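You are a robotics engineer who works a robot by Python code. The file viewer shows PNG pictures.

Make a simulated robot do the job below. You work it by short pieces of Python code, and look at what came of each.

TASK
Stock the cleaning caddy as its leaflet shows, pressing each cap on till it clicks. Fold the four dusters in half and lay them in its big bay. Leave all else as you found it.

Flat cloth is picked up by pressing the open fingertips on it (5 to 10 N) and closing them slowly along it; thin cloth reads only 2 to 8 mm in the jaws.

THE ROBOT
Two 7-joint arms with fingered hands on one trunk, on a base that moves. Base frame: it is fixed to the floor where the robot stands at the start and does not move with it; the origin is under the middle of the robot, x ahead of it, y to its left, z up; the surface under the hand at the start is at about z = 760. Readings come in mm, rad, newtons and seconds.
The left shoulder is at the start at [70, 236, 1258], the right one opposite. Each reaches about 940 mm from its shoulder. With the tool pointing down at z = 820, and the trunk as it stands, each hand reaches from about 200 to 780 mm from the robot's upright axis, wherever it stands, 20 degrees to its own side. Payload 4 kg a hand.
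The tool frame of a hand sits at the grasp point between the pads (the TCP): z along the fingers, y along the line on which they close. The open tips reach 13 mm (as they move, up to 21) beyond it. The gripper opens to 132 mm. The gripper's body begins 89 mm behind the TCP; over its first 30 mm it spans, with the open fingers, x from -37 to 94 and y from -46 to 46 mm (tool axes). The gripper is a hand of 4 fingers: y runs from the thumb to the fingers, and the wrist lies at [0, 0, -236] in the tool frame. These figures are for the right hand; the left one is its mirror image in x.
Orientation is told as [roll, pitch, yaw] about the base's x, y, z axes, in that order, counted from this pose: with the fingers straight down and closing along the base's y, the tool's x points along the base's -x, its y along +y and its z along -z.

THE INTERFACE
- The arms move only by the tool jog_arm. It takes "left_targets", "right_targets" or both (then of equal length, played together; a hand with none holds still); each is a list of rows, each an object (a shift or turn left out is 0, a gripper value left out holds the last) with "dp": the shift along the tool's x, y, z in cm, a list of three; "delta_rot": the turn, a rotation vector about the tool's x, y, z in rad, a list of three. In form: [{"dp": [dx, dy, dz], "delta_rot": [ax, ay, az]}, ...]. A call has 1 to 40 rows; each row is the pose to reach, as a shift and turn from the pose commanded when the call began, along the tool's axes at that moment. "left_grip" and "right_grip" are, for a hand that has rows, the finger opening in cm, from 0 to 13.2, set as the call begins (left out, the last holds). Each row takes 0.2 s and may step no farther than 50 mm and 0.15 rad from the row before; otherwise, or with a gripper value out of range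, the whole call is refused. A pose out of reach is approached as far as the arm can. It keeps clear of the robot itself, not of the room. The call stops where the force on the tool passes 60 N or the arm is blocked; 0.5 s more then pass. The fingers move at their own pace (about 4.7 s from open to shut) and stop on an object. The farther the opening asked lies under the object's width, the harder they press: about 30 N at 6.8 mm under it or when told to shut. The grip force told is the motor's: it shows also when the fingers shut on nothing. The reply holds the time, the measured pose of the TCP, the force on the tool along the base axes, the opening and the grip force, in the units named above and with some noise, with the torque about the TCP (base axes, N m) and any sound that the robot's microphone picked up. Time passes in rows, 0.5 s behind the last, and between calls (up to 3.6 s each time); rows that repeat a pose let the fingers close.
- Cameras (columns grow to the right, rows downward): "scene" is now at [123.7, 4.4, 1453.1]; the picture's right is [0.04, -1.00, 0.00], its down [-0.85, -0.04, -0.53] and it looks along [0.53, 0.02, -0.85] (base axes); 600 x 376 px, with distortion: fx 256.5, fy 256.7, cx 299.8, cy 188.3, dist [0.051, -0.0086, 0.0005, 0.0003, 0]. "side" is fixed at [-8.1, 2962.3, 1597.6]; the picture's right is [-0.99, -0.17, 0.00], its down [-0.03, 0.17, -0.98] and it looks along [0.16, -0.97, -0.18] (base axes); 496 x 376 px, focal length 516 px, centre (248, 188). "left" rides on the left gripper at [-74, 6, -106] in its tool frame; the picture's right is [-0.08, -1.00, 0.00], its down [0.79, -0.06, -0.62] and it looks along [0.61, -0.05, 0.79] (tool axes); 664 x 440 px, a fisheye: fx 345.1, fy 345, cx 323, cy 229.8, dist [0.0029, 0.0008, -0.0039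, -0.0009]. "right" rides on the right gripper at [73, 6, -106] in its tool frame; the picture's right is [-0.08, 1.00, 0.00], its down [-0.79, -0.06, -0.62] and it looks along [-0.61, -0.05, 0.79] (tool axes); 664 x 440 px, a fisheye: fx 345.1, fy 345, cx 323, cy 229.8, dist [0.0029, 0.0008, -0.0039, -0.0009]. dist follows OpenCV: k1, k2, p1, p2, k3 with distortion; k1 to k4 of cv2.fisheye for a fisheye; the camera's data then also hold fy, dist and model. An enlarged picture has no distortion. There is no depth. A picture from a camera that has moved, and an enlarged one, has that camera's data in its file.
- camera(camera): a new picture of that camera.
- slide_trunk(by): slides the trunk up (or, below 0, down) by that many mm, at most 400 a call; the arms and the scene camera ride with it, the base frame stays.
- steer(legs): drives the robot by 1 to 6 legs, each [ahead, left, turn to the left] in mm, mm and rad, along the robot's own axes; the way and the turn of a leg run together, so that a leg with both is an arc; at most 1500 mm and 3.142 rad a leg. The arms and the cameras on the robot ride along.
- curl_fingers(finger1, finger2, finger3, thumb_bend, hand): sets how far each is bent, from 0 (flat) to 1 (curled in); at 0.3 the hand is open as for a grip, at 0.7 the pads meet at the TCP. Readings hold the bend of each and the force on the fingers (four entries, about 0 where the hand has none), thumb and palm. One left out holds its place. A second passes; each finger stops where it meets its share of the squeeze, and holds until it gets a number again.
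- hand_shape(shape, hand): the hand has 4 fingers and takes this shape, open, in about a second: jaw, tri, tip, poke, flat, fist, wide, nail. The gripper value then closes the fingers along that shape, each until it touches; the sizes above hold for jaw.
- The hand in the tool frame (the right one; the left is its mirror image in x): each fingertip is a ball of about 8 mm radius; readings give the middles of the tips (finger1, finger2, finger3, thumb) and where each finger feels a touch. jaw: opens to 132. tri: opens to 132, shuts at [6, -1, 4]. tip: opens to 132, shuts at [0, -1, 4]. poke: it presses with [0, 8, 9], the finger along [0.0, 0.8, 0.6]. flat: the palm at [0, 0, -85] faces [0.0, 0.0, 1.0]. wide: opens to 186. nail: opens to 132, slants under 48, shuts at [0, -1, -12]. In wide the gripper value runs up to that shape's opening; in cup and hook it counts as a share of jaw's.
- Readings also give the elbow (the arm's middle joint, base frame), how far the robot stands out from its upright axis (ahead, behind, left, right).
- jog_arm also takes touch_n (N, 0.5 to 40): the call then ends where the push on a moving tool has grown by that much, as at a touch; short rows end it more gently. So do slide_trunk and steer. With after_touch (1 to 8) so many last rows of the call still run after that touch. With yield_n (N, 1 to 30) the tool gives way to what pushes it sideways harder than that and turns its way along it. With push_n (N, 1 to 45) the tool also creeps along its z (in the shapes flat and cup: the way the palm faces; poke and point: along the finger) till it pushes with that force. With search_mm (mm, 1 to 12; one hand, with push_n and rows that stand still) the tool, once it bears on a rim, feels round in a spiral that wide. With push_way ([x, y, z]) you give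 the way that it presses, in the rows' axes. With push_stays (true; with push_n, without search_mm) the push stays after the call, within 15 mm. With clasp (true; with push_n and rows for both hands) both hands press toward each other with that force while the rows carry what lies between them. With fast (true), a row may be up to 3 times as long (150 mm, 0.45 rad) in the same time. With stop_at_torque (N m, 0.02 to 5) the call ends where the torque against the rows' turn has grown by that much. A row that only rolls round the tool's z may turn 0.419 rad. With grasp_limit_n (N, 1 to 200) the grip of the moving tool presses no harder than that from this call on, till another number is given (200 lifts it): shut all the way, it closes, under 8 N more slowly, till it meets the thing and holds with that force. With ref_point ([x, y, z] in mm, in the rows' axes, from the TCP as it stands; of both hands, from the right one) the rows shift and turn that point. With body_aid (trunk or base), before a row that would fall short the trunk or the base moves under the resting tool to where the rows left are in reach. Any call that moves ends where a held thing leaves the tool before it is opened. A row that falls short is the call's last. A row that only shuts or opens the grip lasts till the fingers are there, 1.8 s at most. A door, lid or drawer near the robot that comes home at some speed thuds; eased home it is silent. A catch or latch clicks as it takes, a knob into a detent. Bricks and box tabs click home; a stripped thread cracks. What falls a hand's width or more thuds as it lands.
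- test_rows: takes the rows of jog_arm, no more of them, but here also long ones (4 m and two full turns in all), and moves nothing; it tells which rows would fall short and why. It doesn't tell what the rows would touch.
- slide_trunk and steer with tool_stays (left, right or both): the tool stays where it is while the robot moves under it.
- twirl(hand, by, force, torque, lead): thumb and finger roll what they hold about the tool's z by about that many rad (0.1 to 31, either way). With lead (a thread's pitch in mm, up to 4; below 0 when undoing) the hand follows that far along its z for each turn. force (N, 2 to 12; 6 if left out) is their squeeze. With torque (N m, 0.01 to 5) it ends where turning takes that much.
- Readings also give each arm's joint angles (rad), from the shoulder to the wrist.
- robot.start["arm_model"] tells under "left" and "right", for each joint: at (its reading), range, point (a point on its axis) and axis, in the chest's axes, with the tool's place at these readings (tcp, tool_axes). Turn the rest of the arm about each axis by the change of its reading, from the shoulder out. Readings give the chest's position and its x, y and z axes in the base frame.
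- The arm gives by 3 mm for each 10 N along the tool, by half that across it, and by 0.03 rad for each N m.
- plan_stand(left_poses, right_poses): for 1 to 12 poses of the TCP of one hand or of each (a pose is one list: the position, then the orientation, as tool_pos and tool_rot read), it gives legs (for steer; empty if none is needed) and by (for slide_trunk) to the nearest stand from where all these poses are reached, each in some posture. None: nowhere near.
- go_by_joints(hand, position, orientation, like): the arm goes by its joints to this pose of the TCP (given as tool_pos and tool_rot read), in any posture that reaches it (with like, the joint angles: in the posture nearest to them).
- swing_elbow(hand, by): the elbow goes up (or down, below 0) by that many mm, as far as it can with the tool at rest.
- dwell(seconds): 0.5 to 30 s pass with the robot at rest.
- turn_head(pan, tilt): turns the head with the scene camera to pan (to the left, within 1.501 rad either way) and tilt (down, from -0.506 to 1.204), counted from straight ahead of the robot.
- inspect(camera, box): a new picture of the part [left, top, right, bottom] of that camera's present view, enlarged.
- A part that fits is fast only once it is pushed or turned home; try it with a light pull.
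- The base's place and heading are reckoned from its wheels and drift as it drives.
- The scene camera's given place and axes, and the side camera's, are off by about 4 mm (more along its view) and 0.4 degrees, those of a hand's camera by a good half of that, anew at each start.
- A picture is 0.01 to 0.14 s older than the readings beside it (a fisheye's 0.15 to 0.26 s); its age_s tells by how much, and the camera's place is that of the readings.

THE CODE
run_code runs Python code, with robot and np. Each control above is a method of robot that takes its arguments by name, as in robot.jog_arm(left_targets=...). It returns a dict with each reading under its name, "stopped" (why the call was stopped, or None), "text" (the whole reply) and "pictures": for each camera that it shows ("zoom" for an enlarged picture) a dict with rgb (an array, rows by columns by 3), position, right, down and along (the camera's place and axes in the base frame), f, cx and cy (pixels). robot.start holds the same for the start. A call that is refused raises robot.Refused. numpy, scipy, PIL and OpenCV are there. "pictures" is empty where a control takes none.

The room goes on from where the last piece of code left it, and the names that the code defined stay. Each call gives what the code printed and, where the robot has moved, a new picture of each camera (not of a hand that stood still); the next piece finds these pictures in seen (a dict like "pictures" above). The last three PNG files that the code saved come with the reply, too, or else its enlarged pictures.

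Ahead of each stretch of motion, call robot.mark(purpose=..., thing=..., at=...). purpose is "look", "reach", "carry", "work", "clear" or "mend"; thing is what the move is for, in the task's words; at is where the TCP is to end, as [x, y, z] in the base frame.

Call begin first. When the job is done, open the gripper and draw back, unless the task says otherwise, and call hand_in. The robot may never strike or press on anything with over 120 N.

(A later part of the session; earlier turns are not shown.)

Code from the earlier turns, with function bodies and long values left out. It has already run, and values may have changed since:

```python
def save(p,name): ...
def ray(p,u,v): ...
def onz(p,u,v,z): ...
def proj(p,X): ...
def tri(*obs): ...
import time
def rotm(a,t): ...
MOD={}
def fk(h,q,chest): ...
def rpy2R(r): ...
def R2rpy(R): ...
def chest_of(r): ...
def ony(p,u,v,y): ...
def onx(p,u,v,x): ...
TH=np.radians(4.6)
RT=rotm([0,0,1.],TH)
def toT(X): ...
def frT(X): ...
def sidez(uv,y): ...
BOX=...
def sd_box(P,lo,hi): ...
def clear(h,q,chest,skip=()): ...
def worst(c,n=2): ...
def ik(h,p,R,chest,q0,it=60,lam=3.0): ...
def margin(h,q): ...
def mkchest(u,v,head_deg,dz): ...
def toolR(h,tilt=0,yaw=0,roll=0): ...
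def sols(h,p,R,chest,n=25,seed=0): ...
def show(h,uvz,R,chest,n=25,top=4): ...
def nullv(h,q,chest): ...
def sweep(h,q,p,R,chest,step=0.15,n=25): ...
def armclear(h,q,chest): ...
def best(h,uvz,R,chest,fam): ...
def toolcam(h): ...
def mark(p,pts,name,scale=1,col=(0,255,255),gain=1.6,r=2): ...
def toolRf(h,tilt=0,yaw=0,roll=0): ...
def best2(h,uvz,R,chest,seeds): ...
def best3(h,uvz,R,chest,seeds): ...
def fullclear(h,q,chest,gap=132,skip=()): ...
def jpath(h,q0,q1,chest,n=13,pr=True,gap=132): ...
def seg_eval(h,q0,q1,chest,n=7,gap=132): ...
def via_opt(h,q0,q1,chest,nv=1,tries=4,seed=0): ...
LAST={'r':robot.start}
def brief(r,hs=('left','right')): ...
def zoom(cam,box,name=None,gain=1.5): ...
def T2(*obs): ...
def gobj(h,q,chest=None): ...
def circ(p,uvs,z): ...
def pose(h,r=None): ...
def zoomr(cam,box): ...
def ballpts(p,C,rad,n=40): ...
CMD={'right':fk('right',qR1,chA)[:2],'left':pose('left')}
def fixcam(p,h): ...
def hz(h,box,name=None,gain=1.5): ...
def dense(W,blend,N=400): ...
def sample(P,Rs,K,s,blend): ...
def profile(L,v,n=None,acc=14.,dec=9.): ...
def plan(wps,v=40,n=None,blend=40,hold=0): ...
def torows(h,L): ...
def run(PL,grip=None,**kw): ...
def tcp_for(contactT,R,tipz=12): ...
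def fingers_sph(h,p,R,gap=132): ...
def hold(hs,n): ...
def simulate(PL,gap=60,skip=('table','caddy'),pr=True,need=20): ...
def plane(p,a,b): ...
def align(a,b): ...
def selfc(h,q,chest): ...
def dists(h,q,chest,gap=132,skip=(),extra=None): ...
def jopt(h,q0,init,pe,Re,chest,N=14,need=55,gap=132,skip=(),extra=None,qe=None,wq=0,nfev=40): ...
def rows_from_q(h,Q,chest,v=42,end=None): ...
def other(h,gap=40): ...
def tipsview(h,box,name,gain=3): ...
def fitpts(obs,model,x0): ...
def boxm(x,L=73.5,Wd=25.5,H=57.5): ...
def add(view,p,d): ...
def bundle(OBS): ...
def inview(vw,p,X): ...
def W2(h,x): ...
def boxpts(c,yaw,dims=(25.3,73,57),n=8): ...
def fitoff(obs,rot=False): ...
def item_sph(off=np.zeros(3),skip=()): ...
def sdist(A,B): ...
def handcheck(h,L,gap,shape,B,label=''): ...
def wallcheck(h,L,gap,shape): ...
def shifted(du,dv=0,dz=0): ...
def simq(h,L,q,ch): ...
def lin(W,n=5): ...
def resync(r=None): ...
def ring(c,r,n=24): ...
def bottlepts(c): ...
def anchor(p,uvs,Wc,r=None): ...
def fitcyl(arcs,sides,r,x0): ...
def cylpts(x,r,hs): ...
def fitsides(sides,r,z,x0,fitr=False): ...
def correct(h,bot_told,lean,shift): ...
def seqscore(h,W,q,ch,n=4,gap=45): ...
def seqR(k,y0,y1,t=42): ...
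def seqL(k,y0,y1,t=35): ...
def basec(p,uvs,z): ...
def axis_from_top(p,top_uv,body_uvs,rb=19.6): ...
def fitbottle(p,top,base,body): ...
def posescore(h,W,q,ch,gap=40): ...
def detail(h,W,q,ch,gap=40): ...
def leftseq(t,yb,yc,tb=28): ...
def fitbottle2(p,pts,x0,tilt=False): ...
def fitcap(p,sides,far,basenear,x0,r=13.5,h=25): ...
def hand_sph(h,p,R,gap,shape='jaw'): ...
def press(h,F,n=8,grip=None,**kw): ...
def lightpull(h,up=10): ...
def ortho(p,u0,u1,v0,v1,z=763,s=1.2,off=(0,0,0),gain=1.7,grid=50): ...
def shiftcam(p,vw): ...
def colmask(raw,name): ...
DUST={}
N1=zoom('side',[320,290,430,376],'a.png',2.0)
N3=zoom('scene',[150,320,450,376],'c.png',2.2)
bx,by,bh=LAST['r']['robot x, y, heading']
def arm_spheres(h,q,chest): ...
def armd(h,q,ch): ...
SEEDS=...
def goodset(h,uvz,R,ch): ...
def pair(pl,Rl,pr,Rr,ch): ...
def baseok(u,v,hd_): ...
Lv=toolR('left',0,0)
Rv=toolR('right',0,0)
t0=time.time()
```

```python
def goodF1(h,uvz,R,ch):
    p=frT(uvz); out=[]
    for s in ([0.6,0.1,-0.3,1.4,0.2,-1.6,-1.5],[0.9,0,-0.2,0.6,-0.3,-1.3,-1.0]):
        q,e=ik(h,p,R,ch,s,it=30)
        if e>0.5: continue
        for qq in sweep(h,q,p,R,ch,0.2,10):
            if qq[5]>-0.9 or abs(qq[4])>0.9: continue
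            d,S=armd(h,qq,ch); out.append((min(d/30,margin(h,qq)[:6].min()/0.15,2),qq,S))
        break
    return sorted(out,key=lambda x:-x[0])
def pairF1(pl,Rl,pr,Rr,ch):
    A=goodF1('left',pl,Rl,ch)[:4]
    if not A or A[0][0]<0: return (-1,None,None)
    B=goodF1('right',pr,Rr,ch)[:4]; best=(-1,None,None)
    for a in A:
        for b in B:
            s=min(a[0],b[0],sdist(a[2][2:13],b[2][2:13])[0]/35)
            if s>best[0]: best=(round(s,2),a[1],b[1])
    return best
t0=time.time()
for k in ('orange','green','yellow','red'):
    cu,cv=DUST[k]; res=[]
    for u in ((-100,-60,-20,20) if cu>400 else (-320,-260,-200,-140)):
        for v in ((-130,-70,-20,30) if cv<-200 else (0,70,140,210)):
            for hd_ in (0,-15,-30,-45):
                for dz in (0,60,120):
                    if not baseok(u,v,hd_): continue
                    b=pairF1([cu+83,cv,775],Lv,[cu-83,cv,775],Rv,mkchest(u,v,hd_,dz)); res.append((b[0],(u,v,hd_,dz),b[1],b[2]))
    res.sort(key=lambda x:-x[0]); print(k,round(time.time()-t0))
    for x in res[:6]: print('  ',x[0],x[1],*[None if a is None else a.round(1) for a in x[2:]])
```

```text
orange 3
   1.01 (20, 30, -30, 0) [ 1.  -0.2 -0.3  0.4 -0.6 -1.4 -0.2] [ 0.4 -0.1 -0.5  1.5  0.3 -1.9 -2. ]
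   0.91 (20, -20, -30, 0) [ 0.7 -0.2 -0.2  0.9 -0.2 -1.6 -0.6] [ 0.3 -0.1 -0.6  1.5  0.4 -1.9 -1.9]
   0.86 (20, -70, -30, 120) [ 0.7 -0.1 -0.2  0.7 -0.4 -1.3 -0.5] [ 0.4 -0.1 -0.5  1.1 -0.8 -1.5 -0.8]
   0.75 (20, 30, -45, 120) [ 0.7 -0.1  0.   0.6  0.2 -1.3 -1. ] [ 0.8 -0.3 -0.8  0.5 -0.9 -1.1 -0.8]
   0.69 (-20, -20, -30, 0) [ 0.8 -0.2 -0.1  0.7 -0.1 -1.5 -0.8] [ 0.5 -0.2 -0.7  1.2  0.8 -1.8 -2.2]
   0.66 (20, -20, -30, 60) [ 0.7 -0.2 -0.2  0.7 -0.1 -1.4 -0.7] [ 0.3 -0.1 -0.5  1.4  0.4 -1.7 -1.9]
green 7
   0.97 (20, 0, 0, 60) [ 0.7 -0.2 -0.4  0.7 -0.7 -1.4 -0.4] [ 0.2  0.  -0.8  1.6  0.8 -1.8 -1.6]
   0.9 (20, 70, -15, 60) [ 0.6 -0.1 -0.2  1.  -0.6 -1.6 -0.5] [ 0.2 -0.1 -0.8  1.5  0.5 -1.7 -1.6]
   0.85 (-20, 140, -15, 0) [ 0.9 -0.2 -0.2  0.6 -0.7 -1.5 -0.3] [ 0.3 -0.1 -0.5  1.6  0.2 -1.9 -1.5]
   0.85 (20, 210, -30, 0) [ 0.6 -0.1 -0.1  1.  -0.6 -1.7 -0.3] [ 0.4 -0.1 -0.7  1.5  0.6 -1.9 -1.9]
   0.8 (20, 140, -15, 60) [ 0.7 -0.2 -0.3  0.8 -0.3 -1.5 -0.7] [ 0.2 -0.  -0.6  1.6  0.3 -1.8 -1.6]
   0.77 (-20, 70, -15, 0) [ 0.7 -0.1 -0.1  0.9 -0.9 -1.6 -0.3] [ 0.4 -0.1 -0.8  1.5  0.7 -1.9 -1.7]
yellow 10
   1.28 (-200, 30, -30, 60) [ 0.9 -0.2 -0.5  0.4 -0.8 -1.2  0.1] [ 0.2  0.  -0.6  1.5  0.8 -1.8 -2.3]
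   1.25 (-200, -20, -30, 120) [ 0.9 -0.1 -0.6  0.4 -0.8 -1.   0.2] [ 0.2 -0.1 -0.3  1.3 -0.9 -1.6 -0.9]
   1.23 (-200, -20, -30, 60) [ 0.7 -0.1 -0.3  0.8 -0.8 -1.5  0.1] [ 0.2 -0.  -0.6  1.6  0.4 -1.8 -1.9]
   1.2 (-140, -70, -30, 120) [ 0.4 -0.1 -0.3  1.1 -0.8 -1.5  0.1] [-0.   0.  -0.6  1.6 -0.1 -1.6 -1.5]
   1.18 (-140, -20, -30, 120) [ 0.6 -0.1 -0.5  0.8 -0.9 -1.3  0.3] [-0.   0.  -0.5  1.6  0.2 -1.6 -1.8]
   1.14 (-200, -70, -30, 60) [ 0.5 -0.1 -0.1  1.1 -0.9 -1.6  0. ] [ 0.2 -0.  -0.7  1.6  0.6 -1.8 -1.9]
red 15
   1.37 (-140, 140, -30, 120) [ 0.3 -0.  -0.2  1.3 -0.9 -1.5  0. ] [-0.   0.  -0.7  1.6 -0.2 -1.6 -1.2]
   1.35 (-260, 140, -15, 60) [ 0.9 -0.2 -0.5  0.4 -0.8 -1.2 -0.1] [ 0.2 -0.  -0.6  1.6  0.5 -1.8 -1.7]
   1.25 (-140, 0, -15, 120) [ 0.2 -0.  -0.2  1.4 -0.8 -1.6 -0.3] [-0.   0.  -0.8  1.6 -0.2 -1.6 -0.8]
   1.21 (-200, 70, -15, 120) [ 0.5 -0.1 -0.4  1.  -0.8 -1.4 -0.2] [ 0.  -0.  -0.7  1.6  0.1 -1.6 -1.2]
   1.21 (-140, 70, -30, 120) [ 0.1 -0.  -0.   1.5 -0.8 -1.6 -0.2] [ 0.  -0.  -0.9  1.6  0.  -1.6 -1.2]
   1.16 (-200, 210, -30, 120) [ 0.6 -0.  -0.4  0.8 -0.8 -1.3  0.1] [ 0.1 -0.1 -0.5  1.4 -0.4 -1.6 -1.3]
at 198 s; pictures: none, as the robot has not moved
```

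```python
N4=zoom('scene',[190,330,290,376],'a.png',2.5)
for uv in [(178,345),(212,345),(186,352),(222,362)]: print([toT(onz(N3,*uv,z))[:2] for z in (0,300,600)])
def goodF2(h,uvz,R,ch):
    p=frT(uvz); out=[]
    for s in ([1.7,0.1,-2.2,1.5,-1.0,0,1.3],[1.3,-0.1,-2.0,0.8,-1.0,0,1.3]):
        q,e=ik(h,p,R,ch,s,it=30)
        if e>0.5: continue
        for qq in sweep(h,q,p,R,ch,0.15,10):
            if qq[2]>-1.4: continue
            d,S=armd(h,qq,ch); out.append((min(d/30,margin(h,qq)[:6].min()/0.15,2),qq,S))
        break
    return sorted(out,key=lambda x:-x[0])
def pairG(gl,gr,pl,Rl,pr,Rr,ch):
    B=gr('right',pr,Rr,ch)[:4]
    if not B or B[0][0]<0: return (-1,None,None)
    A=gl('left',pl,Rl,ch)[:4]; best=(-1,None,None)
    for a in A:
        for b in B:
            s=min(a[0],b[0],sdist(a[2][2:13],b[2][2:13])[0]/35)
            if s>best[0]: best=(round(s,2),a[1],b[1])
    return best
for k in ('orange','yellow'):
    cu,cv=DUST[k]; res=[]
    for u in ((-60,-20,20) if cu>400 else (-300,-240,-180,-120)):
        for v in (-20,30,80):
            for hd_ in (-30,-40,-50,-60):
                for dz in (-60,0,60,120):
                    b=pairG(goodF1,goodF2,[cu+83,cv,775],Lv,[cu-83,cv,775],Rv,mkchest(u,v,hd_,dz)); res.append((b[0],(u,v,hd_,dz),b[1],b[2]))
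    res.sort(key=lambda x:-x[0]); print(k)
    for x in res[:6]: print('  ',x[0],x[1],*[None if a is None else a.round(1) for a in x[2:]])
```

```text
[array([159.8, 467.7]), array([124.2, 406.2]), array([ 88.7, 344.7])]
[array([166.6, 382.4]), array([129.7, 337.2]), array([ 92.8, 291.9])]
[array([146.9, 444.4]), array([113.8, 387.3]), array([ 80.7, 330.3])]
[array([133.6, 351.2]), array([103. , 311.9]), array([ 72.4, 272.6])]
orange
   1.09 (20, 80, -40, 0) [ 0.9 -0.2 -0.1  0.6  0.1 -1.5 -0.8] [ 1.6 -0.1 -2.3  1.1 -0.9  0.3  0.6]
   0.97 (-20, 80, -40, -60) [ 1.  -0.1 -0.1  0.5  0.1 -1.6 -0.8] [ 1.7 -0.2 -2.3  1.  -0.9  0.5  0.6]
   0.79 (20, 80, -50, -60) [ 0.7  0.  -0.1  1.1  0.4 -1.8 -1. ] [ 1.6 -0.3 -2.1  0.9 -1.2  0.3  0.4]
   0.78 (20, 80, -40, -60) [ 0.9 -0.2 -0.2  0.8  0.3 -1.7 -0.9] [ 1.8 -0.1 -2.4  1.3 -0.8  0.4  0.7]
   0.7 (20, 30, -50, -60) [ 0.6  0.   0.1  1.3 -0.1 -1.9 -0.7] [ 1.4 -0.3 -1.8  0.9 -1.4  0.   0.3]
   0.69 (20, 30, -40, -60) [ 0.7 -0.1 -0.2  1.1  0.3 -1.8 -1. ] [ 1.8 -0.2 -2.5  1.4 -0.7  0.4  0.9]
yellow
   1.78 (-300, 80, -40, -60) [ 1.1 -0.1 -0.1  0.4 -0.3 -1.5 -0.4] [ 1.6 -0.1 -2.1  0.9 -1.2  0.3  0.4]
   1.69 (-180, 80, -50, 120) [ 0.7  0.1 -0.3  0.6 -0.8 -1.2  0.3] [ 1.2 -0.1 -2.   0.8 -1.  -0.   0.2]
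   1.53 (-120, 80, -60, 120) [ 0.3  0.   0.   1.2 -0.4 -1.5 -0.1] [ 1.1 -0.2 -2.   0.9 -1.1 -0.2  0.1]
   1.29 (-300, 30, -40, 0) [ 1.   0.  -0.2  0.4 -0.8 -1.3 -0. ] [ 1.3 -0.2 -1.8  0.7 -1.3  0.   0.3]
   1.25 (-240, 80, -40, 60) [ 0.9 -0.2 -0.1  0.4  0.  -1.3 -0.7] [ 1.5 -0.1 -2.3  1.1 -0.9  0.2  0.6]
   1.17 (-240, 80, -50, 0) [ 0.7 -0.   0.   1.  -0.4 -1.7 -0.3] [ 1.4 -0.2 -1.9  0.8 -1.2  0.   0.2]
at 198 s; pictures: a.png
```

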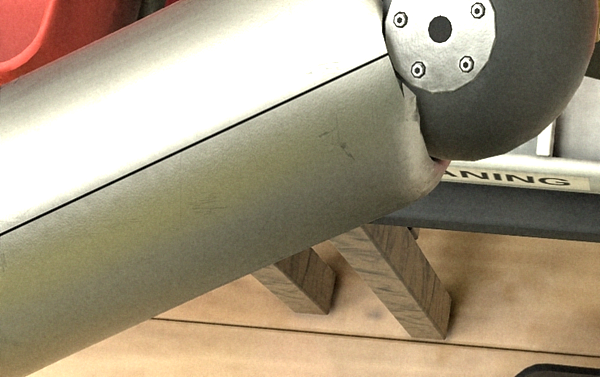

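```python
from PIL import Image
r=robot.camera(camera='scene'); p=r['pictures']['scene']
Image.fromarray(np.clip(p['rgb'].astype(float)*1.5,0,255).astype(np.uint8)).resize((1200,752),Image.BICUBIC).save('s.png')
r=robot.camera(camera='side'); p=r['pictures']['side']
Image.fromarray(np.clip(p['rgb'].astype(float)*1.3,0,255).astype(np.uint8)).resize((992,752),Image.BICUBIC).save('sd.png')
```

```text
at 198 s; pictures: s.png, sd.png
```

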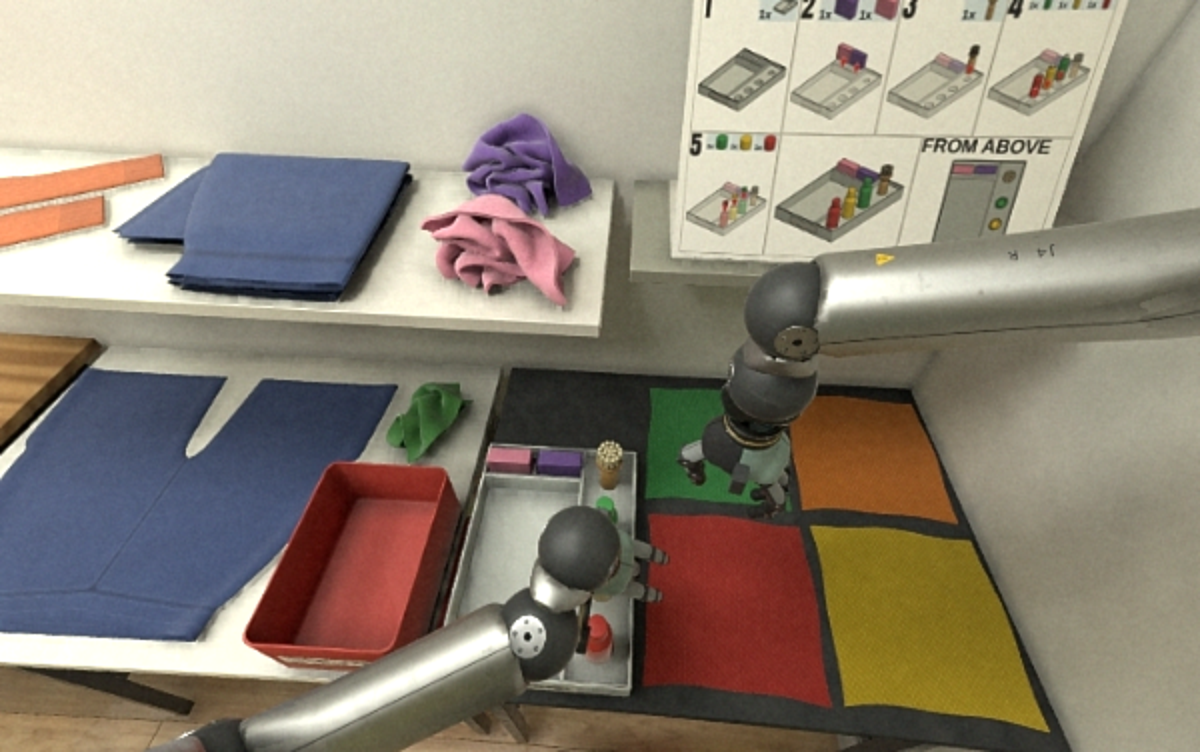

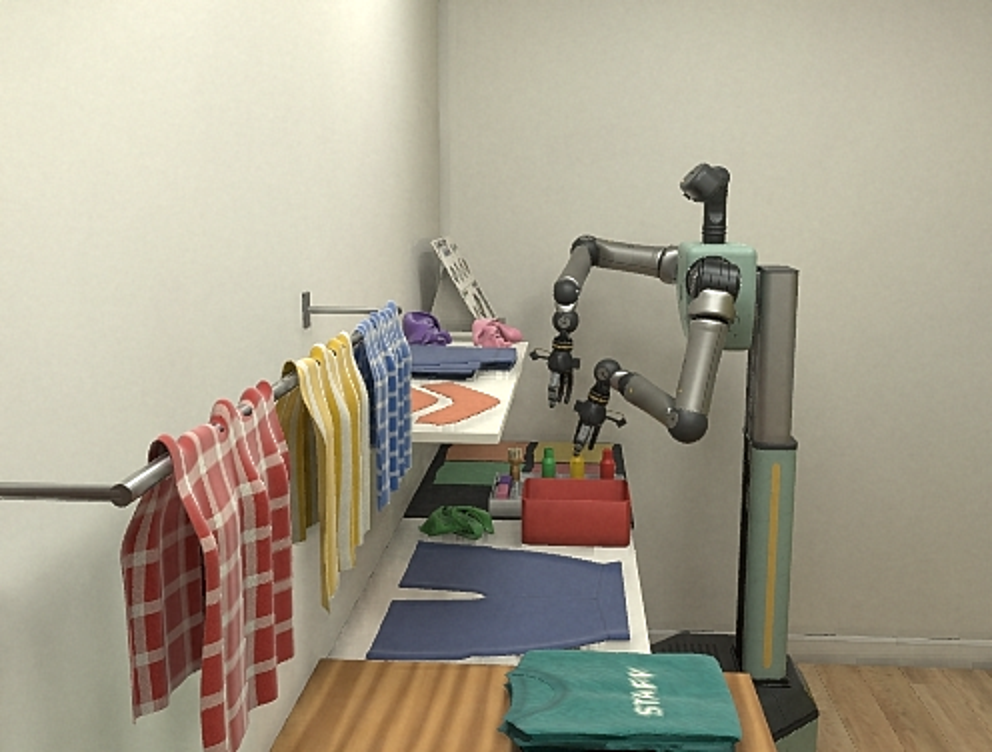

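```python
import time
RL=toolR('left',0,0); RR=toolR('right',0,0); HS=88
def pr2(u,v,z,ch): return pairG(goodF1,goodF2,[u+HS,v,z],RL,[u-HS,v,z],RR,ch)
ch=chest_of(LAST['r'])
print('now',pr2(259,-25,772,ch)[0],pr2(235,-25,1020,ch)[0])
t0=time.time(); res=[]
for hd in (0,-20,-40):
  for u in (-300,-240,-180):
    for v in (200,300,400,500,600):
      for dz in (60,160):
        ch=mkchest(u,v,hd,dz)
        s=pr2(263,330,795,ch)[0]
        if s<0.5: continue
        s2=pr2(235,235,1020,ch)[0]
        s3=pr2(259,-25,772,ch)[0] if v<=300 else -1
        res.append((min(s,s2),s,s2,s3,hd,u,v,dz))
  if time.time()-t0>100: print('cut',hd); break
for x in sorted(res,reverse=True)[:30]: print(x)
print(time.time()-t0)
```

```text
now -1 -1
(np.float64(0.57), np.float64(1.91), np.float64(0.57), -1, -40, -180, 600, 160)
(np.float64(0.57), np.float64(1.36), np.float64(0.57), -1, -40, -240, 600, 160)
(np.float64(0.46), np.float64(1.34), np.float64(0.46), -1, -20, -240, 500, 160)
(np.float64(0.46), np.float64(0.77), np.float64(0.46), -1, -40, -300, 600, 60)
(np.float64(0.38), np.float64(1.25), np.float64(0.38), -1, -20, -180, 500, 160)
(0.35, np.float64(0.96), 0.35, -1, -20, -300, 400, 160)
(np.float64(0.31), 1.71, np.float64(0.31), -1, -20, -300, 500, 60)
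(0.25, 0.87, 0.25, -1, 0, -240, 300, 160)
(np.float64(0.18), np.float64(1.57), np.float64(0.18), -1, -20, -240, 400, 160)
(np.float64(0.02), np.float64(0.61), np.float64(0.02), -1, -40, -240, 500, 160)
(-1, np.float64(1.71), -1, -1, -40, -240, 600, 60)
(-1, np.float64(1.59), -1, -1, -20, -180, 400, 160)
(-1, np.float64(1.37), -1, -1, -40, -180, 500, 160)
(-1, 1.19, -1, -1, -20, -300, 400, 60)
(-1, np.float64(1.18), -1, -1, -40, -180, 600, 60)
(-1, np.float64(1.15), -1, -1, -20, -240, 500, 60)
(-1, 1.14, -1, -1, -40, -180, 500, 60)
(-1, 1.05, -1, -1, 0, -180, 300, 160)
(-1, np.float64(0.83), -1, -1, 0, -240, 400, 60)
(-1, np.float64(0.81), -1, -1, -20, -180, 600, 60)
(-1, np.float64(0.78), -1, -1, 0, -180, 400, 160)
(-1, np.float64(0.75), -1, -1, -20, -180, 300, 160)
(-1, 0.71, -1, -1, -40, -240, 500, 60)
(-1, 0.69, -1, -1, 0, -240, 200, 160)
(-1, np.float64(0.65), -1, -1, -20, -180, 500, 60)
(-1, 0.53, -1, -1, 0, -300, 300, 60)
2.7714507579803467
at 198 s; pictures: none, as the robot has not moved
```

```python
t0=time.time(); res=[]
for hd in (-10,-20,-30,-40,-50):
  for u in (-330,-300,-260,-220,-180):
    for v in (250,300,350,400,450,500,550,600,650,700):
      for dz in (120,190):
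        ch=mkchest(u,v,hd,dz)
        s=pr2(263,330,795,ch)[0]
        if s<0.6: continue
        s2=pr2(215,200,1015,ch)[0]
        s3=pr2(259,-25,772,ch)[0] if v<=400 else -1
        res.append(tuple(round(float(x),2) for x in(min(s,s2),s,s2,s3))+(hd,u,v,dz))
for x in sorted(res,reverse=True)[:40]: print(x)
print(time.time()-t0)
```

```text
(1.16, 1.41, 1.16, -1.0, -40, -260, 600, 120)
(1.14, 1.89, 1.14, -1.0, -50, -180, 700, 120)
(1.12, 1.35, 1.12, -1.0, -40, -220, 600, 190)
(1.1, 1.1, 1.23, -1.0, -50, -180, 700, 190)
(1.08, 1.08, 1.15, -1.0, -50, -180, 650, 190)
(1.03, 1.04, 1.03, -1.0, -40, -220, 550, 190)
(0.99, 1.63, 0.99, -1.0, -40, -260, 650, 120)
(0.99, 1.13, 0.99, -1.0, -30, -260, 500, 190)
(0.98, 1.33, 0.98, -1.0, -30, -300, 550, 120)
(0.97, 0.97, 1.23, -1.0, -50, -220, 700, 120)
(0.91, 1.21, 0.91, -1.0, -30, -300, 500, 120)
(0.84, 0.91, 0.84, -1.0, -50, -180, 600, 190)
(0.8, 1.54, 0.8, -1.0, -40, -180, 550, 190)
(0.79, 0.79, 0.82, -1.0, -20, -330, 400, 120)
(0.77, 1.9, 0.77, -1.0, -40, -220, 650, 120)
(0.77, 1.74, 0.77, -1.0, -40, -180, 600, 190)
(0.73, 1.47, 0.73, -1.0, -40, -180, 650, 190)
(0.73, 1.02, 0.73, -1.0, -50, -220, 650, 120)
(0.72, 1.89, 0.72, -1.0, -40, -220, 600, 120)
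(0.72, 1.6, 0.72, -1.0, -30, -220, 500, 190)
(0.64, 1.62, 0.64, -1.0, -30, -220, 550, 120)
(0.63, 1.15, 0.63, -1.0, -30, -220, 450, 190)
(0.62, 1.83, 0.62, -1.0, -30, -180, 500, 190)
(0.62, 0.62, 0.93, -1.0, -30, -260, 450, 190)
(0.61, 1.15, 0.61, -1.0, -20, -260, 400, 190)
(0.6, 1.58, 0.6, -1.0, -30, -220, 550, 190)
(0.59, 1.48, 0.59, -1.0, -20, -220, 400, 190)
(0.59, 0.64, 0.59, -1.0, -40, -220, 500, 190)
(0.57, 1.91, 0.57, -1.0, -30, -260, 550, 120)
(0.57, 1.49, 0.57, -1.0, -20, -300, 450, 120)
(0.56, 0.97, 0.56, -1.0, -10, -300, 350, 120)
(0.53, 1.34, 0.53, -1.0, -20, -260, 450, 190)
(0.51, 1.75, 0.51, -1.0, -20, -260, 450, 120)
(0.47, 0.87, 0.47, -1.0, -10, -260, 300, 190)
(0.45, 1.74, 0.45, -1.0, -40, -180, 650, 120)
(0.43, 1.74, 0.43, -1.0, -30, -260, 500, 120)
(0.41, 1.74, 0.41, -1.0, -50, -180, 650, 120)
(0.41, 1.69, 0.41, -1.0, -10, -220, 350, 190)
(0.41, 1.35, 0.41, -1.0, -20, -300, 400, 120)
(0.41, 1.14, 0.41, -1.0, -10, -220, 300, 190)
13.930325031280518
at 198 s; pictures: none, as the robot has not moved
```

```python
p1=zoom('scene',[315,245,425,362],'a.png',1.8)
p2=zoom('scene',[400,250,530,372],'b.png',1.8)
res=[]
for hd in (-30,-40,-50):
  for u in (-300,-260,-220,-180):
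    for v in (200,250,300,350,400,450):
      for dz in (110,):
        ch=mkchest(u,v,hd,dz)
        s=pr2(259,-25,772,ch)[0]
        if s<0.6: continue
        s2=pr2(215,-25,1015,ch)[0]
        res.append(tuple(round(float(x),2) for x in(min(s,s2),s,s2))+(hd,u,v,dz))
for x in sorted(res,reverse=True)[:20]: print(x)
```

```text
(-1.0, 1.92, -1.0, -40, -220, 250, 110)
(-1.0, 1.86, -1.0, -30, -260, 200, 110)
(-1.0, 1.86, -1.0, -40, -220, 300, 110)
(-1.0, 1.85, -1.0, -50, -180, 350, 110)
(-1.0, 1.74, -1.0, -40, -180, 300, 110)
(-1.0, 1.72, -1.0, -50, -180, 300, 110)
(-1.0, 1.7, -1.0, -50, -180, 400, 110)
(-1.0, 1.65, -1.0, -40, -180, 200, 110)
(-1.0, 1.63, -1.0, -30, -220, 200, 110)
(-1.0, 1.62, -1.0, -40, -180, 250, 110)
(-1.0, 1.62, -1.0, -40, -220, 200, 110)
(-1.0, 1.49, -1.0, -50, -180, 250, 110)
(-1.0, 1.46, -1.0, -30, -220, 250, 110)
(-1.0, 1.4, -1.0, -30, -180, 250, 110)
(-1.0, 1.38, -1.0, -40, -260, 250, 110)
(-1.0, 1.37, -1.0, -30, -180, 200, 110)
(-1.0, 1.37, -1.0, -40, -180, 350, 110)
(-1.0, 1.17, -1.0, -50, -180, 200, 110)
(-1.0, 1.04, -1.0, -40, -260, 200, 110)
(-1.0, 1.01, -1.0, -50, -220, 300, 110)
at 198 s; pictures: a.png, b.png
```

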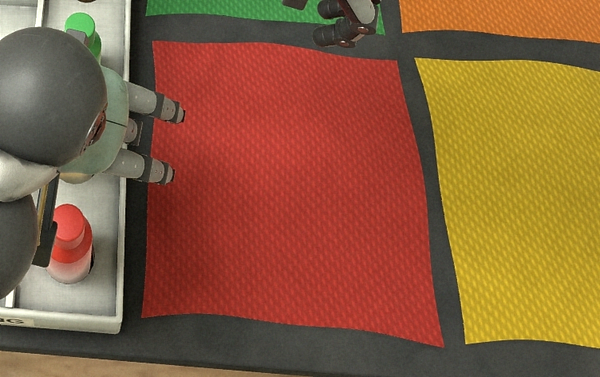

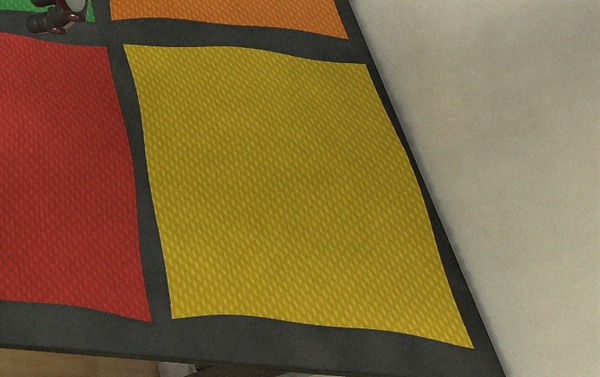

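```python
for st in [(-220,300,-40,110),(-260,250,-40,110),(-220,300,-40,190)]:
  ch=mkchest(*st)
  for z in (772,900,980,1015):
    u=259 if z<800 else 215
    A=goodF1('left',[u+HS,-25,z],RL,ch)[:1]; B=goodF2('right',[u-HS,-25,z],RR,ch)[:1]
    print(st,z,[(round(a[0],2),a[1].round(2)) for a in A],[(round(a[0],2),a[1].round(2)) for a in B])
```

```text
(-220, 300, -40, 110) 772 [(np.float64(1.86), array([ 0.9 , -0.04, -0.44,  0.31, -0.71, -1.07,  0.09]))] [(2, array([ 1.1 ,  0.02, -1.77,  0.97, -1.13, -0.26,  0.24]))]
(-220, 300, -40, 110) 900 [(np.float64(1.1), array([ 0.61, -0.11, -0.47,  1.14,  0.85, -1.82, -1.26]))] [(2, array([ 1.52,  0.18, -2.02,  1.59, -1.12, -0.05,  0.71]))]
(-220, 300, -40, 110) 980 [(np.float64(0.12), array([ 0.58, -0.15, -0.22,  1.39, -0.01, -1.99, -0.6 ]))] [(2, array([ 1.72,  0.2 , -2.01,  1.72, -1.14,  0.09,  0.81]))]
(-220, 300, -40, 110) 1015 [] [(2, array([ 1.85,  0.19, -2.06,  1.77, -1.1 ,  0.18,  0.86]))]
(-260, 250, -40, 110) 772 [(2, array([ 0.72,  0.04, -0.19,  0.62, -0.58, -1.28, -0.19]))] [(np.float64(1.38), array([ 1.09, -0.19, -1.8 ,  0.72, -1.13, -0.21,  0.22]))]
(-260, 250, -40, 110) 900 [(np.float64(1.24), array([ 0.49, -0.07, -0.15,  1.33,  0.05, -1.82, -0.76]))] [(2, array([ 1.49,  0.01, -1.99,  1.44, -1.15, -0.02,  0.74]))]
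(-260, 250, -40, 110) 980 [] [(2, array([ 1.75,  0.  , -2.06,  1.6 , -1.08,  0.17,  0.89]))]
(-260, 250, -40, 110) 1015 [] [(2, array([ 1.81,  0.02, -2.01,  1.63, -1.12,  0.22,  0.91]))]
(-220, 300, -40, 190) 772 [] [(np.float64(1.33), array([ 1.07, -0.19, -2.27,  0.64, -0.83,  0.12,  0.36]))]
(-220, 300, -40, 190) 900 [(np.float64(1.38), array([ 0.62, -0.07, -0.18,  0.9 , -0.81, -1.51,  0.13]))] [(2, array([ 1.27,  0.17, -1.91,  1.38, -1.13, -0.21,  0.51]))]
(-220, 300, -40, 190) 980 [(np.float64(1.1), array([ 0.61, -0.11, -0.47,  1.14,  0.85, -1.82, -1.26]))] [(2, array([ 1.52,  0.18, -2.02,  1.59, -1.12, -0.05,  0.71]))]
(-220, 300, -40, 190) 1015 [(np.float64(0.83), array([ 0.54, -0.15, -0.2 ,  1.32, -0.07, -1.88, -0.56]))] [(2, array([ 1.64,  0.17, -2.07,  1.66, -1.09,  0.03,  0.78]))]
at 198 s; pictures: none, as the robot has not moved
```

```python
res=[]
for hd in (-40,-45):
  for u in (-240,-210,-180):
    for v in (180,220,260,300):
      for dz in (160,190):
        ch=mkchest(u,v,hd,dz)
        s=pr2(259,-25,768,ch)[0]
        if s<0.6: continue
        s2=pr2(215,-25,1010,ch)[0]
        res.append(tuple(round(float(x),2) for x in(min(s,s2),s,s2))+(hd,u,v,dz))
for x in sorted(res,reverse=True)[:12]: print(x)
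res=[]
for hd in (-40,-45):
  for u in (-240,-210,-180):
    for v in (520,560,600,640):
      for dz in (160,190):
        ch=mkchest(u,v,hd,dz)
        s=pr2(263,330,792,ch)[0]
        if s<0.6: continue
        s2=pr2(215,235,1010,ch)[0]; s3=pr2(263,230,865,ch)[0]
        res.append(tuple(round(float(x),2) for x in(min(s,s2,s3),s,s2,s3))+(hd,u,v,dz))
for x in sorted(res,reverse=True)[:12]: print(x)
```

```text
(0.49, 1.31, 0.49, -40, -210, 260, 190)
(0.44, 1.39, 0.44, -45, -180, 300, 190)
(0.33, 1.65, 0.33, -40, -180, 260, 190)
(0.29, 0.6, 0.29, -45, -210, 260, 190)
(0.21, 1.09, 0.21, -40, -210, 220, 190)
(0.19, 1.17, 0.19, -40, -240, 260, 160)
(0.17, 1.44, 0.17, -40, -180, 300, 160)
(0.15, 1.24, 0.15, -45, -180, 260, 190)
(0.12, 1.26, 0.12, -45, -210, 300, 160)
(0.07, 1.52, 0.07, -40, -180, 220, 190)
(0.0, 1.66, 0.0, -40, -210, 260, 160)
(0.0, 0.82, 0.0, -40, -210, 180, 190)
(0.99, 1.43, 1.01, 0.99, -45, -210, 640, 160)
(0.98, 1.57, 0.98, 0.99, -45, -180, 640, 190)
(0.9, 1.75, 0.9, 0.99, -40, -180, 600, 190)
(0.88, 0.88, 1.0, 0.99, -45, -210, 600, 190)
(0.84, 1.22, 0.84, 0.99, -40, -210, 560, 190)
(0.81, 1.75, 0.81, 0.99, -40, -210, 600, 160)
(0.81, 1.38, 0.81, 0.99, -45, -180, 600, 190)
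(0.79, 1.84, 0.79, 0.99, -45, -180, 640, 160)
(0.67, 0.67, 1.06, 0.99, -40, -240, 560, 190)
(0.66, 1.59, 0.66, 0.99, -40, -180, 560, 190)
(0.64, 0.64, 0.74, 0.99, -45, -240, 600, 160)
(0.61, 0.67, 0.61, 0.99, -45, -210, 560, 190)
at 198 s; pictures: none, as the robot has not moved
```

```python
def pr3(u,v,z,ch,roll=0): return pairG(goodF1,goodF2,[u+HS,v,z],toolR('left',0,0,roll),[u-HS,v,z],toolR('right',0,0,roll),ch)
res=[]
for hd in (-35,-40,-45):
  for u in (-270,-240,-210,-180):
    for v in (220,260,300,340):
        ch=mkchest(u,v,hd,109)
        s=pr3(259,-25,768,ch)[0]
        if s<0.9: continue
        s2=pr3(215,-25,1010,ch,-20)[0]
        res.append(tuple(round(float(x),2) for x in(min(s,s2),s,s2))+(hd,u,v))
for x in sorted(res,reverse=True)[:10]: print(x)
res=[]
for hd in (-35,-40,-45):
  for u in (-270,-240,-210,-180):
    for v in (520,560,600,640,680):
        ch=mkchest(u,v,hd,109)
        s=pr3(263,330,792,ch)[0]
        if s<0.8: continue
        s2=pr3(215,235,1010,ch,-20)[0]; s3=pr3(263,230,865,ch,-8)[0]
        res.append(tuple(round(float(x),2) for x in(min(s,s2,s3),s,s2,s3))+(hd,u,v))
for x in sorted(res,reverse=True)[:12]: print(x)
```

```text
(0.85, 1.87, 0.85, -45, -210, 340)
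(0.82, 1.9, 0.82, -45, -180, 340)
(0.78, 1.48, 0.78, -40, -180, 340)
(0.74, 1.75, 0.74, -40, -240, 300)
(0.71, 1.26, 0.71, -45, -240, 300)
(0.7, 1.83, 0.7, -40, -210, 300)
(0.68, 1.43, 0.68, -35, -180, 300)
(0.68, 1.38, 0.68, -35, -210, 300)
(0.67, 1.74, 0.67, -40, -180, 300)
(0.64, 1.17, 0.64, -40, -270, 260)
(0.93, 1.49, 0.93, 1.06, -45, -240, 680)
(0.85, 1.66, 0.85, 1.06, -45, -210, 600)
(0.84, 1.39, 0.84, 0.93, -45, -240, 640)
(0.82, 1.85, 0.82, 1.06, -45, -210, 640)
(0.82, 1.62, 0.82, 1.06, -45, -180, 600)
(0.81, 1.67, 0.81, 1.06, -45, -180, 640)
(0.78, 1.52, 0.78, 1.06, -40, -180, 600)
(0.74, 1.52, 0.74, 1.06, -40, -240, 560)
(0.73, 1.76, 0.73, 1.06, -40, -210, 600)
(0.72, 2.0, 0.72, 1.06, -45, -210, 680)
(0.7, 1.71, 0.7, 1.06, -40, -210, 560)
(0.7, 1.19, 0.85, 0.7, -45, -240, 600)
at 198 s; pictures: none, as the robot has not moved
```

```python
def stand_now(r=None):
    r=r or LAST['r']; c=chest_of(r); p=toT(c[0]); return (p[0],p[1],np.degrees(np.arctan2(c[1][1,0],c[1][0,0])-TH),p[2]-1257.8)
def legs_to(st,frm=None):
    "one arc leg from the present stand to st"
    a=frm or stand_now(); d=np.array(st[:2])-np.array(a[:2]); th=np.radians(st[2]-a[2]); h0=np.radians(a[2])
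    d=rotm([0,0,1.],-h0)[:2,:2]@d
    if abs(th)<1e-4: return [float(d[0]),float(d[1]),0.]
    V=np.array([[np.sin(th),-(1-np.cos(th))],[1-np.cos(th),np.sin(th)]])/th; x=np.linalg.solve(V,d)
    return [float(x[0]),float(x[1]),float(th)]
def arc_pts(a,st,n=10):
    x,y,th=legs_to(st,a); h0=np.radians(a[2]); out=[]
    for t in np.linspace(0,1,n+1)[1:]:
        tt=th*t; V=np.eye(2) if abs(tt)<1e-6 else np.array([[np.sin(tt),-(1-np.cos(tt))],[1-np.cos(tt),np.sin(tt)]])/tt
        d=rotm([0,0,1.],h0)[:2,:2]@(V@np.array([x*t,y*t])); out.append((a[0]+d[0],a[1]+d[1],a[2]+np.degrees(tt),a[3]+(st[3]-a[3])*t))
    return out
def state_eval(Q,ch,gap,skip=('table','caddy')):
    o={}; SS={}
    for h in Q:
        c=fullclear(h,Q[h],ch,gap,skip); w=worst(c)[0]; a,S=armd(h,Q[h],ch)
        if a<w[1]-1: w=('arm',int(a),-1)
        m=margin(h,Q[h]); o[h]=(w[1],w[0],w[2]); o[h+'m']=(round(float(m.min()),2),int(m.argmin())+1)
        S2,p,R,_=arm_spheres(h,Q[h],ch); SS[h]=np.vstack([S2,fingers_sph(h,p,R,gap)])
    o['arms']=sdist(SS['left'][2:13],SS['right'][2:13]); o['hands']=sdist(SS['left'][12:],SS['right'][2:])
    o['hands']=min(o['hands'],sdist(SS['left'][2:],SS['right'][12:]))
    return o
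def simseq(stages,Q=None,st=None,pr=True):
    Q={h:np.array(LAST['r'][h+'_joint angles'] if Q is None else Q[h],float) for h in ('left','right')}; st=st or stand_now(); ALL=[]
    for name,kind,arg,gap in stages:
        ev=[]; E=0
        if kind=='base':
            for s in arc_pts(st,arg): ev.append(state_eval(Q,mkchest(*s),gap))
            st=tuple(arg)
        else:
            ch=mkchest(*st); L={h:lin([fk(h,Q[h],ch)[:2]]+[(frT(p),R) for p,R in w],6) for h,w in arg.items()}
            for i in range(len(next(iter(L.values())))):
                for h in L: Q[h],e=ik(h,*L[h][i],ch,Q[h]); E=max(E,e)
                ev.append(state_eval(Q,ch,gap))
        o={k:min(e[k] for e in ev) for k in ev[0]}; o['E']=E; ALL.append(o)
        if pr: print('%-8s'%name,' '.join('%s%s'%(k[0]+k[-1],v) for k,v in o.items() if k!='E'),'E%.1f'%E,'\n        ',Q['left'].round(2),Q['right'].round(2))
    return Q,st,ALL
def both(*pts):
    "pts: (u,v,z,roll) of the crease's middle"
    return {h:[(np.array([u+s*HS,v,z],float),toolR(h,0,0,ro)) for u,v,z,ro in pts] for h,s in (('left',1),('right',-1))}
print(stand_now())
Rq=CMD['left'][1]
S0=('up','arms',{'left':[(np.array([246,170,915.]),Rq),(np.array([250,170,950.]),Rq)],'right':[(np.array([290,0,990.]),toolR('right',0,-110)),(np.array([250,-20,985.]),toolR('right',0,-30))]},40)
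seq=[S0,('drive','base',(-210,330,-45,109),132),('pre','arms',both((259,-25,930,-5),(259,-25,830,0)),60),('down','arms',both((259,-25,770,0)),60),
('lift','arms',both((259,-25,860,0),(215,-25,1010,-20)),5),('drive','base',(-210,610,-45,109),5),('low','arms',both((240,232,930,-15),(263,230,865,-8)),5),('lay','arms',both((263,290,830,-4),(263,330,795,0)),5),('ret','arms',both((263,335,850,0),(225,320,950,-10)),30)]
_=simseq(seq)
```

```text
(np.float64(-156.3), np.float64(138.8), np.float64(-0.04001487184830713), np.float64(108.79999999999995))
up       lt(-8, 'bottles', 26) lm(0.18, 6) rt(12, 'arm', -1) rm(0.0, 2) as(51.9, 10, 10) hs(12.7, 2, 13) E164.3 
         [ 0.28  0.36 -1.07  2.18  0.64 -1.83 -1.24] [ 2.09 -0.4  -2.57  2.51 -0.79 -0.59 -3.  ]
drive    lt(43, 'bottles', 29) lm(0.18, 6) rt(27, 'arm', -1) rm(0.0, 2) as(85.3, 10, 9) hs(23.0, 13, 18) E0.0 
         [ 0.28  0.36 -1.07  2.18  0.64 -1.83 -1.24] [ 2.09 -0.4  -2.57  2.51 -0.79 -0.59 -3.  ]
pre      lt(31, 'arm', -1) lm(0.1, 6) rt(-17, 'chest', 11) rm(0.0, 2) as(113.5, 9, 9) hs(84.3, 12, 23) E477.8 
         [ 0.68 -0.18 -0.13  0.8   0.73 -1.48 -1.29] [ 1.27 -0.4  -2.57  2.3  -1.47 -1.18 -3.  ]
down     lt(30, 'arm', -1) lm(0.19, 2) rt(15, 'chest', 10) rm(0.0, 2) as(131.5, 3, 5) hs(200.6, 3, 12) E500.1 
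         [ 0.74 -0.21  0.03  0.53  0.55 -1.24 -1.18] [ 1.18 -0.4  -2.57  2.18 -1.47 -1.17 -3.  ]
lift     lt(30, 'arm', -1) lm(0.05, 6) rt(-26, 'chest', 10) rm(0.0, 2) as(131.9, 3, 6) hs(197.1, 3, 12) E493.5 
         [ 0.53  0.   -0.37  1.61  1.02 -1.96 -1.36] [ 1.31 -0.4  -2.57  2.51 -1.47 -0.96 -3.  ]
drive    lt(37, 'shelfU', 12) lm(0.05, 6) rt(-26, 'chest', 10) rm(0.0, 2) as(156.2, 9, 3) hs(197.6, 3, 3) E0.0 
         [ 0.53  0.   -0.37  1.61  1.02 -1.96 -1.36] [ 1.31 -0.4  -2.57  2.51 -1.47 -0.96 -3.  ]
low      lt(-1, 'bottles', 25) lm(0.08, 6) rt(-25, 'chest', 10) rm(0.0, 2) as(155.9, 2, 7) hs(205.0, 3, 12) E478.8 
         [ 0.68 -0.23 -0.03  0.92  0.83 -1.47 -1.46] [ 1.4  -0.4  -2.57  2.51 -1.47 -1.09 -3.  ]
lay      lt(7, 'bottles', 25) lm(0.18, 2) rt(-22, 'chest', 10) rm(0.0, 2) as(158.9, 2, 7) hs(188.8, 3, 12) E466.0 
         [ 0.51 -0.12 -0.1   1.    0.88 -1.5  -1.52] [ 1.34 -0.4  -2.57  2.51 -1.47 -1.21 -3.  ]
ret      lt(5, 'bin', 27) lm(0.0, 6) rt(-24, 'chest', 10) rm(0.0, 2) as(186.7, 1, 8) hs(187.6, 3, 12) E450.4 
         [ 0.46  0.13 -0.44  1.6   1.04 -2.01 -1.37] [ 1.32 -0.4  -2.57  2.51 -1.47 -1.14 -3.  ]
at 198 s; pictures: none, as the robot has not moved
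```

```python
S0=('up','arms',{'left':[(np.array([246,170,915.]),Rq),(np.array([250,170,945.]),Rq)],'right':[(np.array([305,0,985.]),toolR('right',0,110)),(np.array([290,-20,975.]),toolR('right',0,45))]},40)
def redseq(stP,stB,ro=-20):
    return [S0,('drive','base',stP,132),('pre','arms',both((259,-25,880,0),(259,-25,830,0)),60),('down','arms',both((259,-25,770,0)),60),
('lift','arms',both((259,-25,860,0),(215,-25,1010,ro)),5),('drive','base',stB,5),('low','arms',both((240,238,930,ro*.7),(263,238,865,-5)),5),('lay','arms',both((263,290,830,-2),(263,330,795,0)),5),('ret','arms',both((263,325,850,0),(225,300,930,ro/2)),30)]
_=simseq(redseq((-210,330,-45,109),(-210,610,-45,109)))
_=simseq(redseq((-210,330,-45,109),(-210,610,-45,180),-10))
```

```text
up       lt(-8, 'bottles', 26) lm(0.19, 6) rt(84, 'rwall', 5) rm(0.13, 5) as(153.2, 10, 10) hs(66.7, 6, 22) E0.1 
         [ 0.27  0.36 -1.07  2.17  0.65 -1.81 -1.25] [ 1.57  0.63 -1.83  1.97 -1.33 -0.1   0.54]
drive    lt(38, 'bottles', 29) lm(0.19, 6) rt(62, 'rwall', 5) rm(0.13, 5) as(155.9, 10, 10) hs(32.0, 8, 24) E0.0 
         [ 0.27  0.36 -1.07  2.17  0.65 -1.81 -1.25] [ 1.57  0.63 -1.83  1.97 -1.33 -0.1   0.54]
pre      lt(31, 'arm', -1) lm(0.15, 6) rt(68, 'arm', -1) rm(0.15, 5) as(12.6, 8, 10) hs(11.5, 3, 15) E0.1 
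         [ 0.68 -0.18 -0.13  0.81  0.71 -1.49 -1.28] [ 1.31 -0.01 -1.94  1.1  -1.13 -0.07  0.35]
down     lt(31, 'arm', -1) lm(0.2, 2) rt(56, 'arm', -1) rm(0.32, 2) as(14.6, 8, 10) hs(11.5, 3, 15) E0.2 
         [ 0.74 -0.2   0.02  0.54  0.53 -1.25 -1.17] [ 1.2  -0.09 -2.01  0.89 -1.03 -0.05  0.26]
lift     lt(31, 'arm', -1) lm(0.05, 6) rt(60, 'arm', -1) rm(0.0, 5) as(10.8, 8, 10) hs(10.8, 8, 0) E0.1 
         [ 0.52 -0.01 -0.36  1.62  0.98 -1.96 -1.34] [ 1.72 -0.03 -1.94  1.67 -1.46 -0.11  0.91]
drive    lt(37, 'shelfU', 12) lm(0.05, 6) rt(70, 'arm', -1) rm(0.0, 5) as(24.4, 9, 10) hs(11.5, 3, 15) E0.0 
         [ 0.52 -0.01 -0.36  1.62  0.98 -1.96 -1.34] [ 1.72 -0.03 -1.94  1.67 -1.46 -0.11  0.91]
low      lt(4, 'bottles', 19) lm(0.09, 6) rt(4, 'bottles', 28) rm(0.03, 5) as(2.8, 8, 10) hs(2.8, 8, 0) E0.0 
         [ 0.68 -0.2  -0.1   0.9   0.82 -1.52 -1.4 ] [ 1.44 -0.04 -2.06  1.19 -1.12 -0.02  0.49]
lay      lt(11, 'bin', 27) lm(0.21, 2) rt(11, 'bin', 24) rm(0.23, 2) as(-1.7, 8, 10) hs(-1.7, 8, 0) E0.1 
         [ 0.5  -0.11 -0.1   1.02  0.84 -1.51 -1.48] [ 1.27 -0.17 -2.08  1.07 -1.03 -0.05  0.51]
ret      lt(9, 'bin', 27) lm(0.09, 6) rt(9, 'bin', 24) rm(0.15, 5) as(-1.6, 8, 10) hs(-1.6, 8, 0) E0.1 
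         [ 0.47  0.05 -0.4   1.49  1.04 -1.91 -1.41] [ 1.54 -0.04 -1.96  1.55 -1.31 -0.14  0.81]
up       lt(-8, 'bottles', 26) lm(0.19, 6) rt(84, 'rwall', 5) rm(0.13, 5) as(153.2, 10, 10) hs(66.7, 6, 22) E0.1 
         [ 0.27  0.36 -1.07  2.17  0.65 -1.81 -1.25] [ 1.57  0.63 -1.83  1.97 -1.33 -0.1   0.54]
drive    lt(38, 'bottles', 29) lm(0.19, 6) rt(62, 'rwall', 5) rm(0.13, 5) as(155.9, 10, 10) hs(32.0, 8, 24) E0.0 
         [ 0.27  0.36 -1.07  2.17  0.65 -1.81 -1.25] [ 1.57  0.63 -1.83  1.97 -1.33 -0.1   0.54]
pre      lt(31, 'arm', -1) lm(0.15, 6) rt(68, 'arm', -1) rm(0.15, 5) as(12.6, 8, 10) hs(11.5, 3, 15) E0.1 
         [ 0.68 -0.18 -0.13  0.81  0.71 -1.49 -1.28] [ 1.31 -0.01 -1.94  1.1  -1.13 -0.07  0.35]
down     lt(31, 'arm', -1) lm(0.2, 2) rt(56, 'arm', -1) rm(0.32, 2) as(14.6, 8, 10) hs(11.5, 3, 15) E0.2 
         [ 0.74 -0.2   0.02  0.54  0.53 -1.25 -1.17] [ 1.2  -0.09 -2.01  0.89 -1.03 -0.05  0.26]
lift     lt(31, 'arm', -1) lm(0.0, 6) rt(60, 'arm', -1) rm(0.0, 5) as(11.5, 8, 10) hs(11.5, 3, 15) E0.0 
         [ 0.57 -0.02 -0.34  1.55  0.61 -2.01 -1.01] [ 1.63  0.11 -1.8   1.66 -1.47 -0.08  0.76]
drive    lt(15, 'shelfU', 17) lm(0.0, 6) rt(84, 'arm', -1) rm(0.0, 5) as(40.2, 9, 10) hs(11.5, 3, 15) E0.0 
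         [ 0.57 -0.02 -0.34  1.55  0.61 -2.01 -1.01] [ 1.63  0.11 -1.8   1.66 -1.47 -0.08  0.76]
low      lt(4, 'bottles', 25) lm(0.07, 6) rt(4, 'bottles', 28) rm(0.04, 5) as(21.4, 8, 10) hs(11.5, 3, 15) E0.0 
         [ 0.67 -0.19  0.01  0.73  0.43 -1.32 -1.1 ] [ 1.26 -0.09 -2.04  0.96 -1.07 -0.1   0.33]
lay      lt(11, 'bin', 27) lm(0.22, 2) rt(11, 'bin', 24) rm(0.15, 2) as(22.0, 8, 10) hs(11.5, 3, 15) E0.1 
         [ 0.5  -0.12  0.02  0.81  0.43 -1.3  -1.16] [ 1.08 -0.25 -2.08  0.74 -0.98 -0.07  0.31]
ret      lt(9, 'bin', 27) lm(0.28, 2) rt(9, 'bin', 24) rm(0.17, 2) as(15.5, 8, 10) hs(11.5, 3, 15) E0.2 
         [ 0.4  -0.07 -0.23  1.35  0.61 -1.7  -1.15] [ 1.35  0.01 -1.92  1.4  -1.24 -0.23  0.62]
at 198 s; pictures: none, as the robot has not moved
```

```python
HF,HN=85,100
def both(*pts):
    return {h:[(np.array([u+s,v,z],float),toolR(h,0,0,ro)) for u,v,z,ro in pts] for h,s in (('left',HF),('right',-HN))}
BOX['bottles']=([143,146,760],[445,190,890])
def fastev(Q,ch,gap):
    a,SL=armd('left',Q['left'],ch); b,SR=armd('right',Q['right'],ch)
    return np.array([a/30,b/30,margin('left',Q['left']).min()/0.15,margin('right',Q['right']).min()/0.15,sdist(SL[2:13],SR[2:14])[0]/30,sdist(SL[2:14],SR[2:13])[0]/30])
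def fastseq(stages,Q,st,n=2):
    Q=dict(Q); out=[]
    for name,kind,arg,gap in stages:
        if kind=='base':
            for s in arc_pts(st,arg,3): out.append(fastev(Q,mkchest(*s),gap))
            st=tuple(arg)
        else:
            ch=mkchest(*st); L={h:lin([fk(h,Q[h],ch)[:2]]+[(frT(p),R) for p,R in w],n) for h,w in arg.items()}
            for i in range(len(L['left'])):
                E=0
                for h in L: Q[h],e=ik(h,*L[h][i],ch,Q[h],it=12); E=max(E,e)
                out.append(fastev(Q,ch,gap)-max(0,E-0.5)/5)
    return np.array(out),Q
def nullmove(h,q,p,R,ch,a):
    n=max(1,int(abs(a)/0.12)+1); d=nullv(h,q,ch); d*=np.sign(d[4]) if h=='left' else np.sign(d[2])
    for i in range(n):
        v=nullv(h,q,ch); v*=np.sign(v@d); d=v; q,e=ik(h,p,R,ch,np.clip(q+v*a/n,MOD[h]['rng'][:,0],MOD[h]['rng'][:,1]),it=10)
    return q,e
QL0=np.array([0.6,0.0,-0.25,0.95,0.0,-1.55,-0.7]); QR0=np.array([1.31,-0.01,-1.94,1.1,-1.13,-0.07,0.35])
def cyc(c,stP,stB,ro,dzc=None):
    u,v=c; stC=(*stP[:3],stB[3])
    return [('down','arms',both((u,v,770,0)),60),('lift','arms',both((u,v,850,0),(222,v,1010-(stB[3]-stP[3]),ro)),5),('trunk','base',stC,5),('drive','base',stB,5),
     ('low','arms',both((245,238,930,ro*.6),(263,238,865,0)),5),('lay','arms',both((263,330,795,0)),5),('ret','arms',both((263,325,850,0),(235,310,920,0)),30)]
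def start(c,stP,aL,aR,z=830):
    ch=mkchest(*stP); B=both((c[0],c[1],z,0)); Q={}; E=0
    for h,q0,a in (('left',QL0,aL),('right',QR0,aR)):
        p,R=frT(B[h][0][0]),B[h][0][1]; q,e=ik(h,p,R,ch,q0); q,e2=nullmove(h,q,p,R,ch,a); Q[h]=q; E=max(E,e,e2)
    return Q,E
def obj(x,c,full=False):
    hd,uP,vP,dP,vB,dB,ro,aL,aR=x; dB=min(dB,195); dP=min(dP,195)
    stP=(uP,vP,hd,dP); stB=(uP,vB,hd,dB); Q,E=start(c,stP,aL,aR)
    M,Qe=fastseq(cyc(c,stP,stB,ro),Q,stP); M=M-max(0,E-0.5)/5
    s=-np.log(np.exp(-np.minimum(M,3)*5).sum())/5
    return (M.min(0),Q,Qe,stP,stB) if full else -s+0.004*abs(ro)
def es(f,x0,sig,T=60,lam=16,seed=0):
    rng=np.random.default_rng(seed); x=np.array(x0,float); sig=np.array(sig,float); best=(f(x),x.copy()); t0=time.time(); g=0
    while time.time()-t0<T:
        X=x+sig*rng.standard_normal((lam,len(x))); F=np.array([f(y) for y in X]); o=np.argsort(F); 
        if F[o[0]]<best[0]: best=(F[o[0]],X[o[0]].copy())
        el=X[o[:lam//4]]; sig=0.75*sig+0.25*np.sqrt(((el-x)**2).mean(0)); x=el.mean(0); g+=1
    return best,g
t0=time.time(); x0=[-48,-200,330,110,630,180,-10,0,0]; print(obj(x0,(259,-25)),time.time()-t0)
(b,xr),g=es(lambda x:obj(x,(259,-25)),x0,[6,30,40,30,40,20,6,0.4,0.3],T=70); print(g,b,xr.round(2)); print(obj(xr,(259,-25),True))
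```

```text
0.0613553692485723 0.05281710624694824
95 -0.16877100776466258 [ -56.58 -136.    513.34   -1.87  655.56  298.33    0.     -0.44   -0.07]
(array([0.338, 1.252, 1.48 , 1.284, 3.183, 3.183]), {'left': array([ 0.943, -0.148, -0.094,  0.663, -0.182, -1.617, -0.228]), 'right': array([ 1.553,  0.072, -1.996,  1.03 , -1.193,  0.201,  0.013])}, {'left': array([ 0.259, -0.065,  0.036,  1.478, -0.405, -1.752, -0.202]), 'right': array([ 1.318,  0.022, -1.969,  1.415, -1.136, -0.187,  0.415])}, (np.float64(-135.99596107191243), np.float64(513.3370136771067), np.float64(-56.57916327381799), np.float64(-1.872950104173969)), (np.float64(-135.99596107191243), np.float64(655.5646334974562), np.float64(-56.57916327381799), 195))
at 198 s; pictures: none, as the robot has not moved
```

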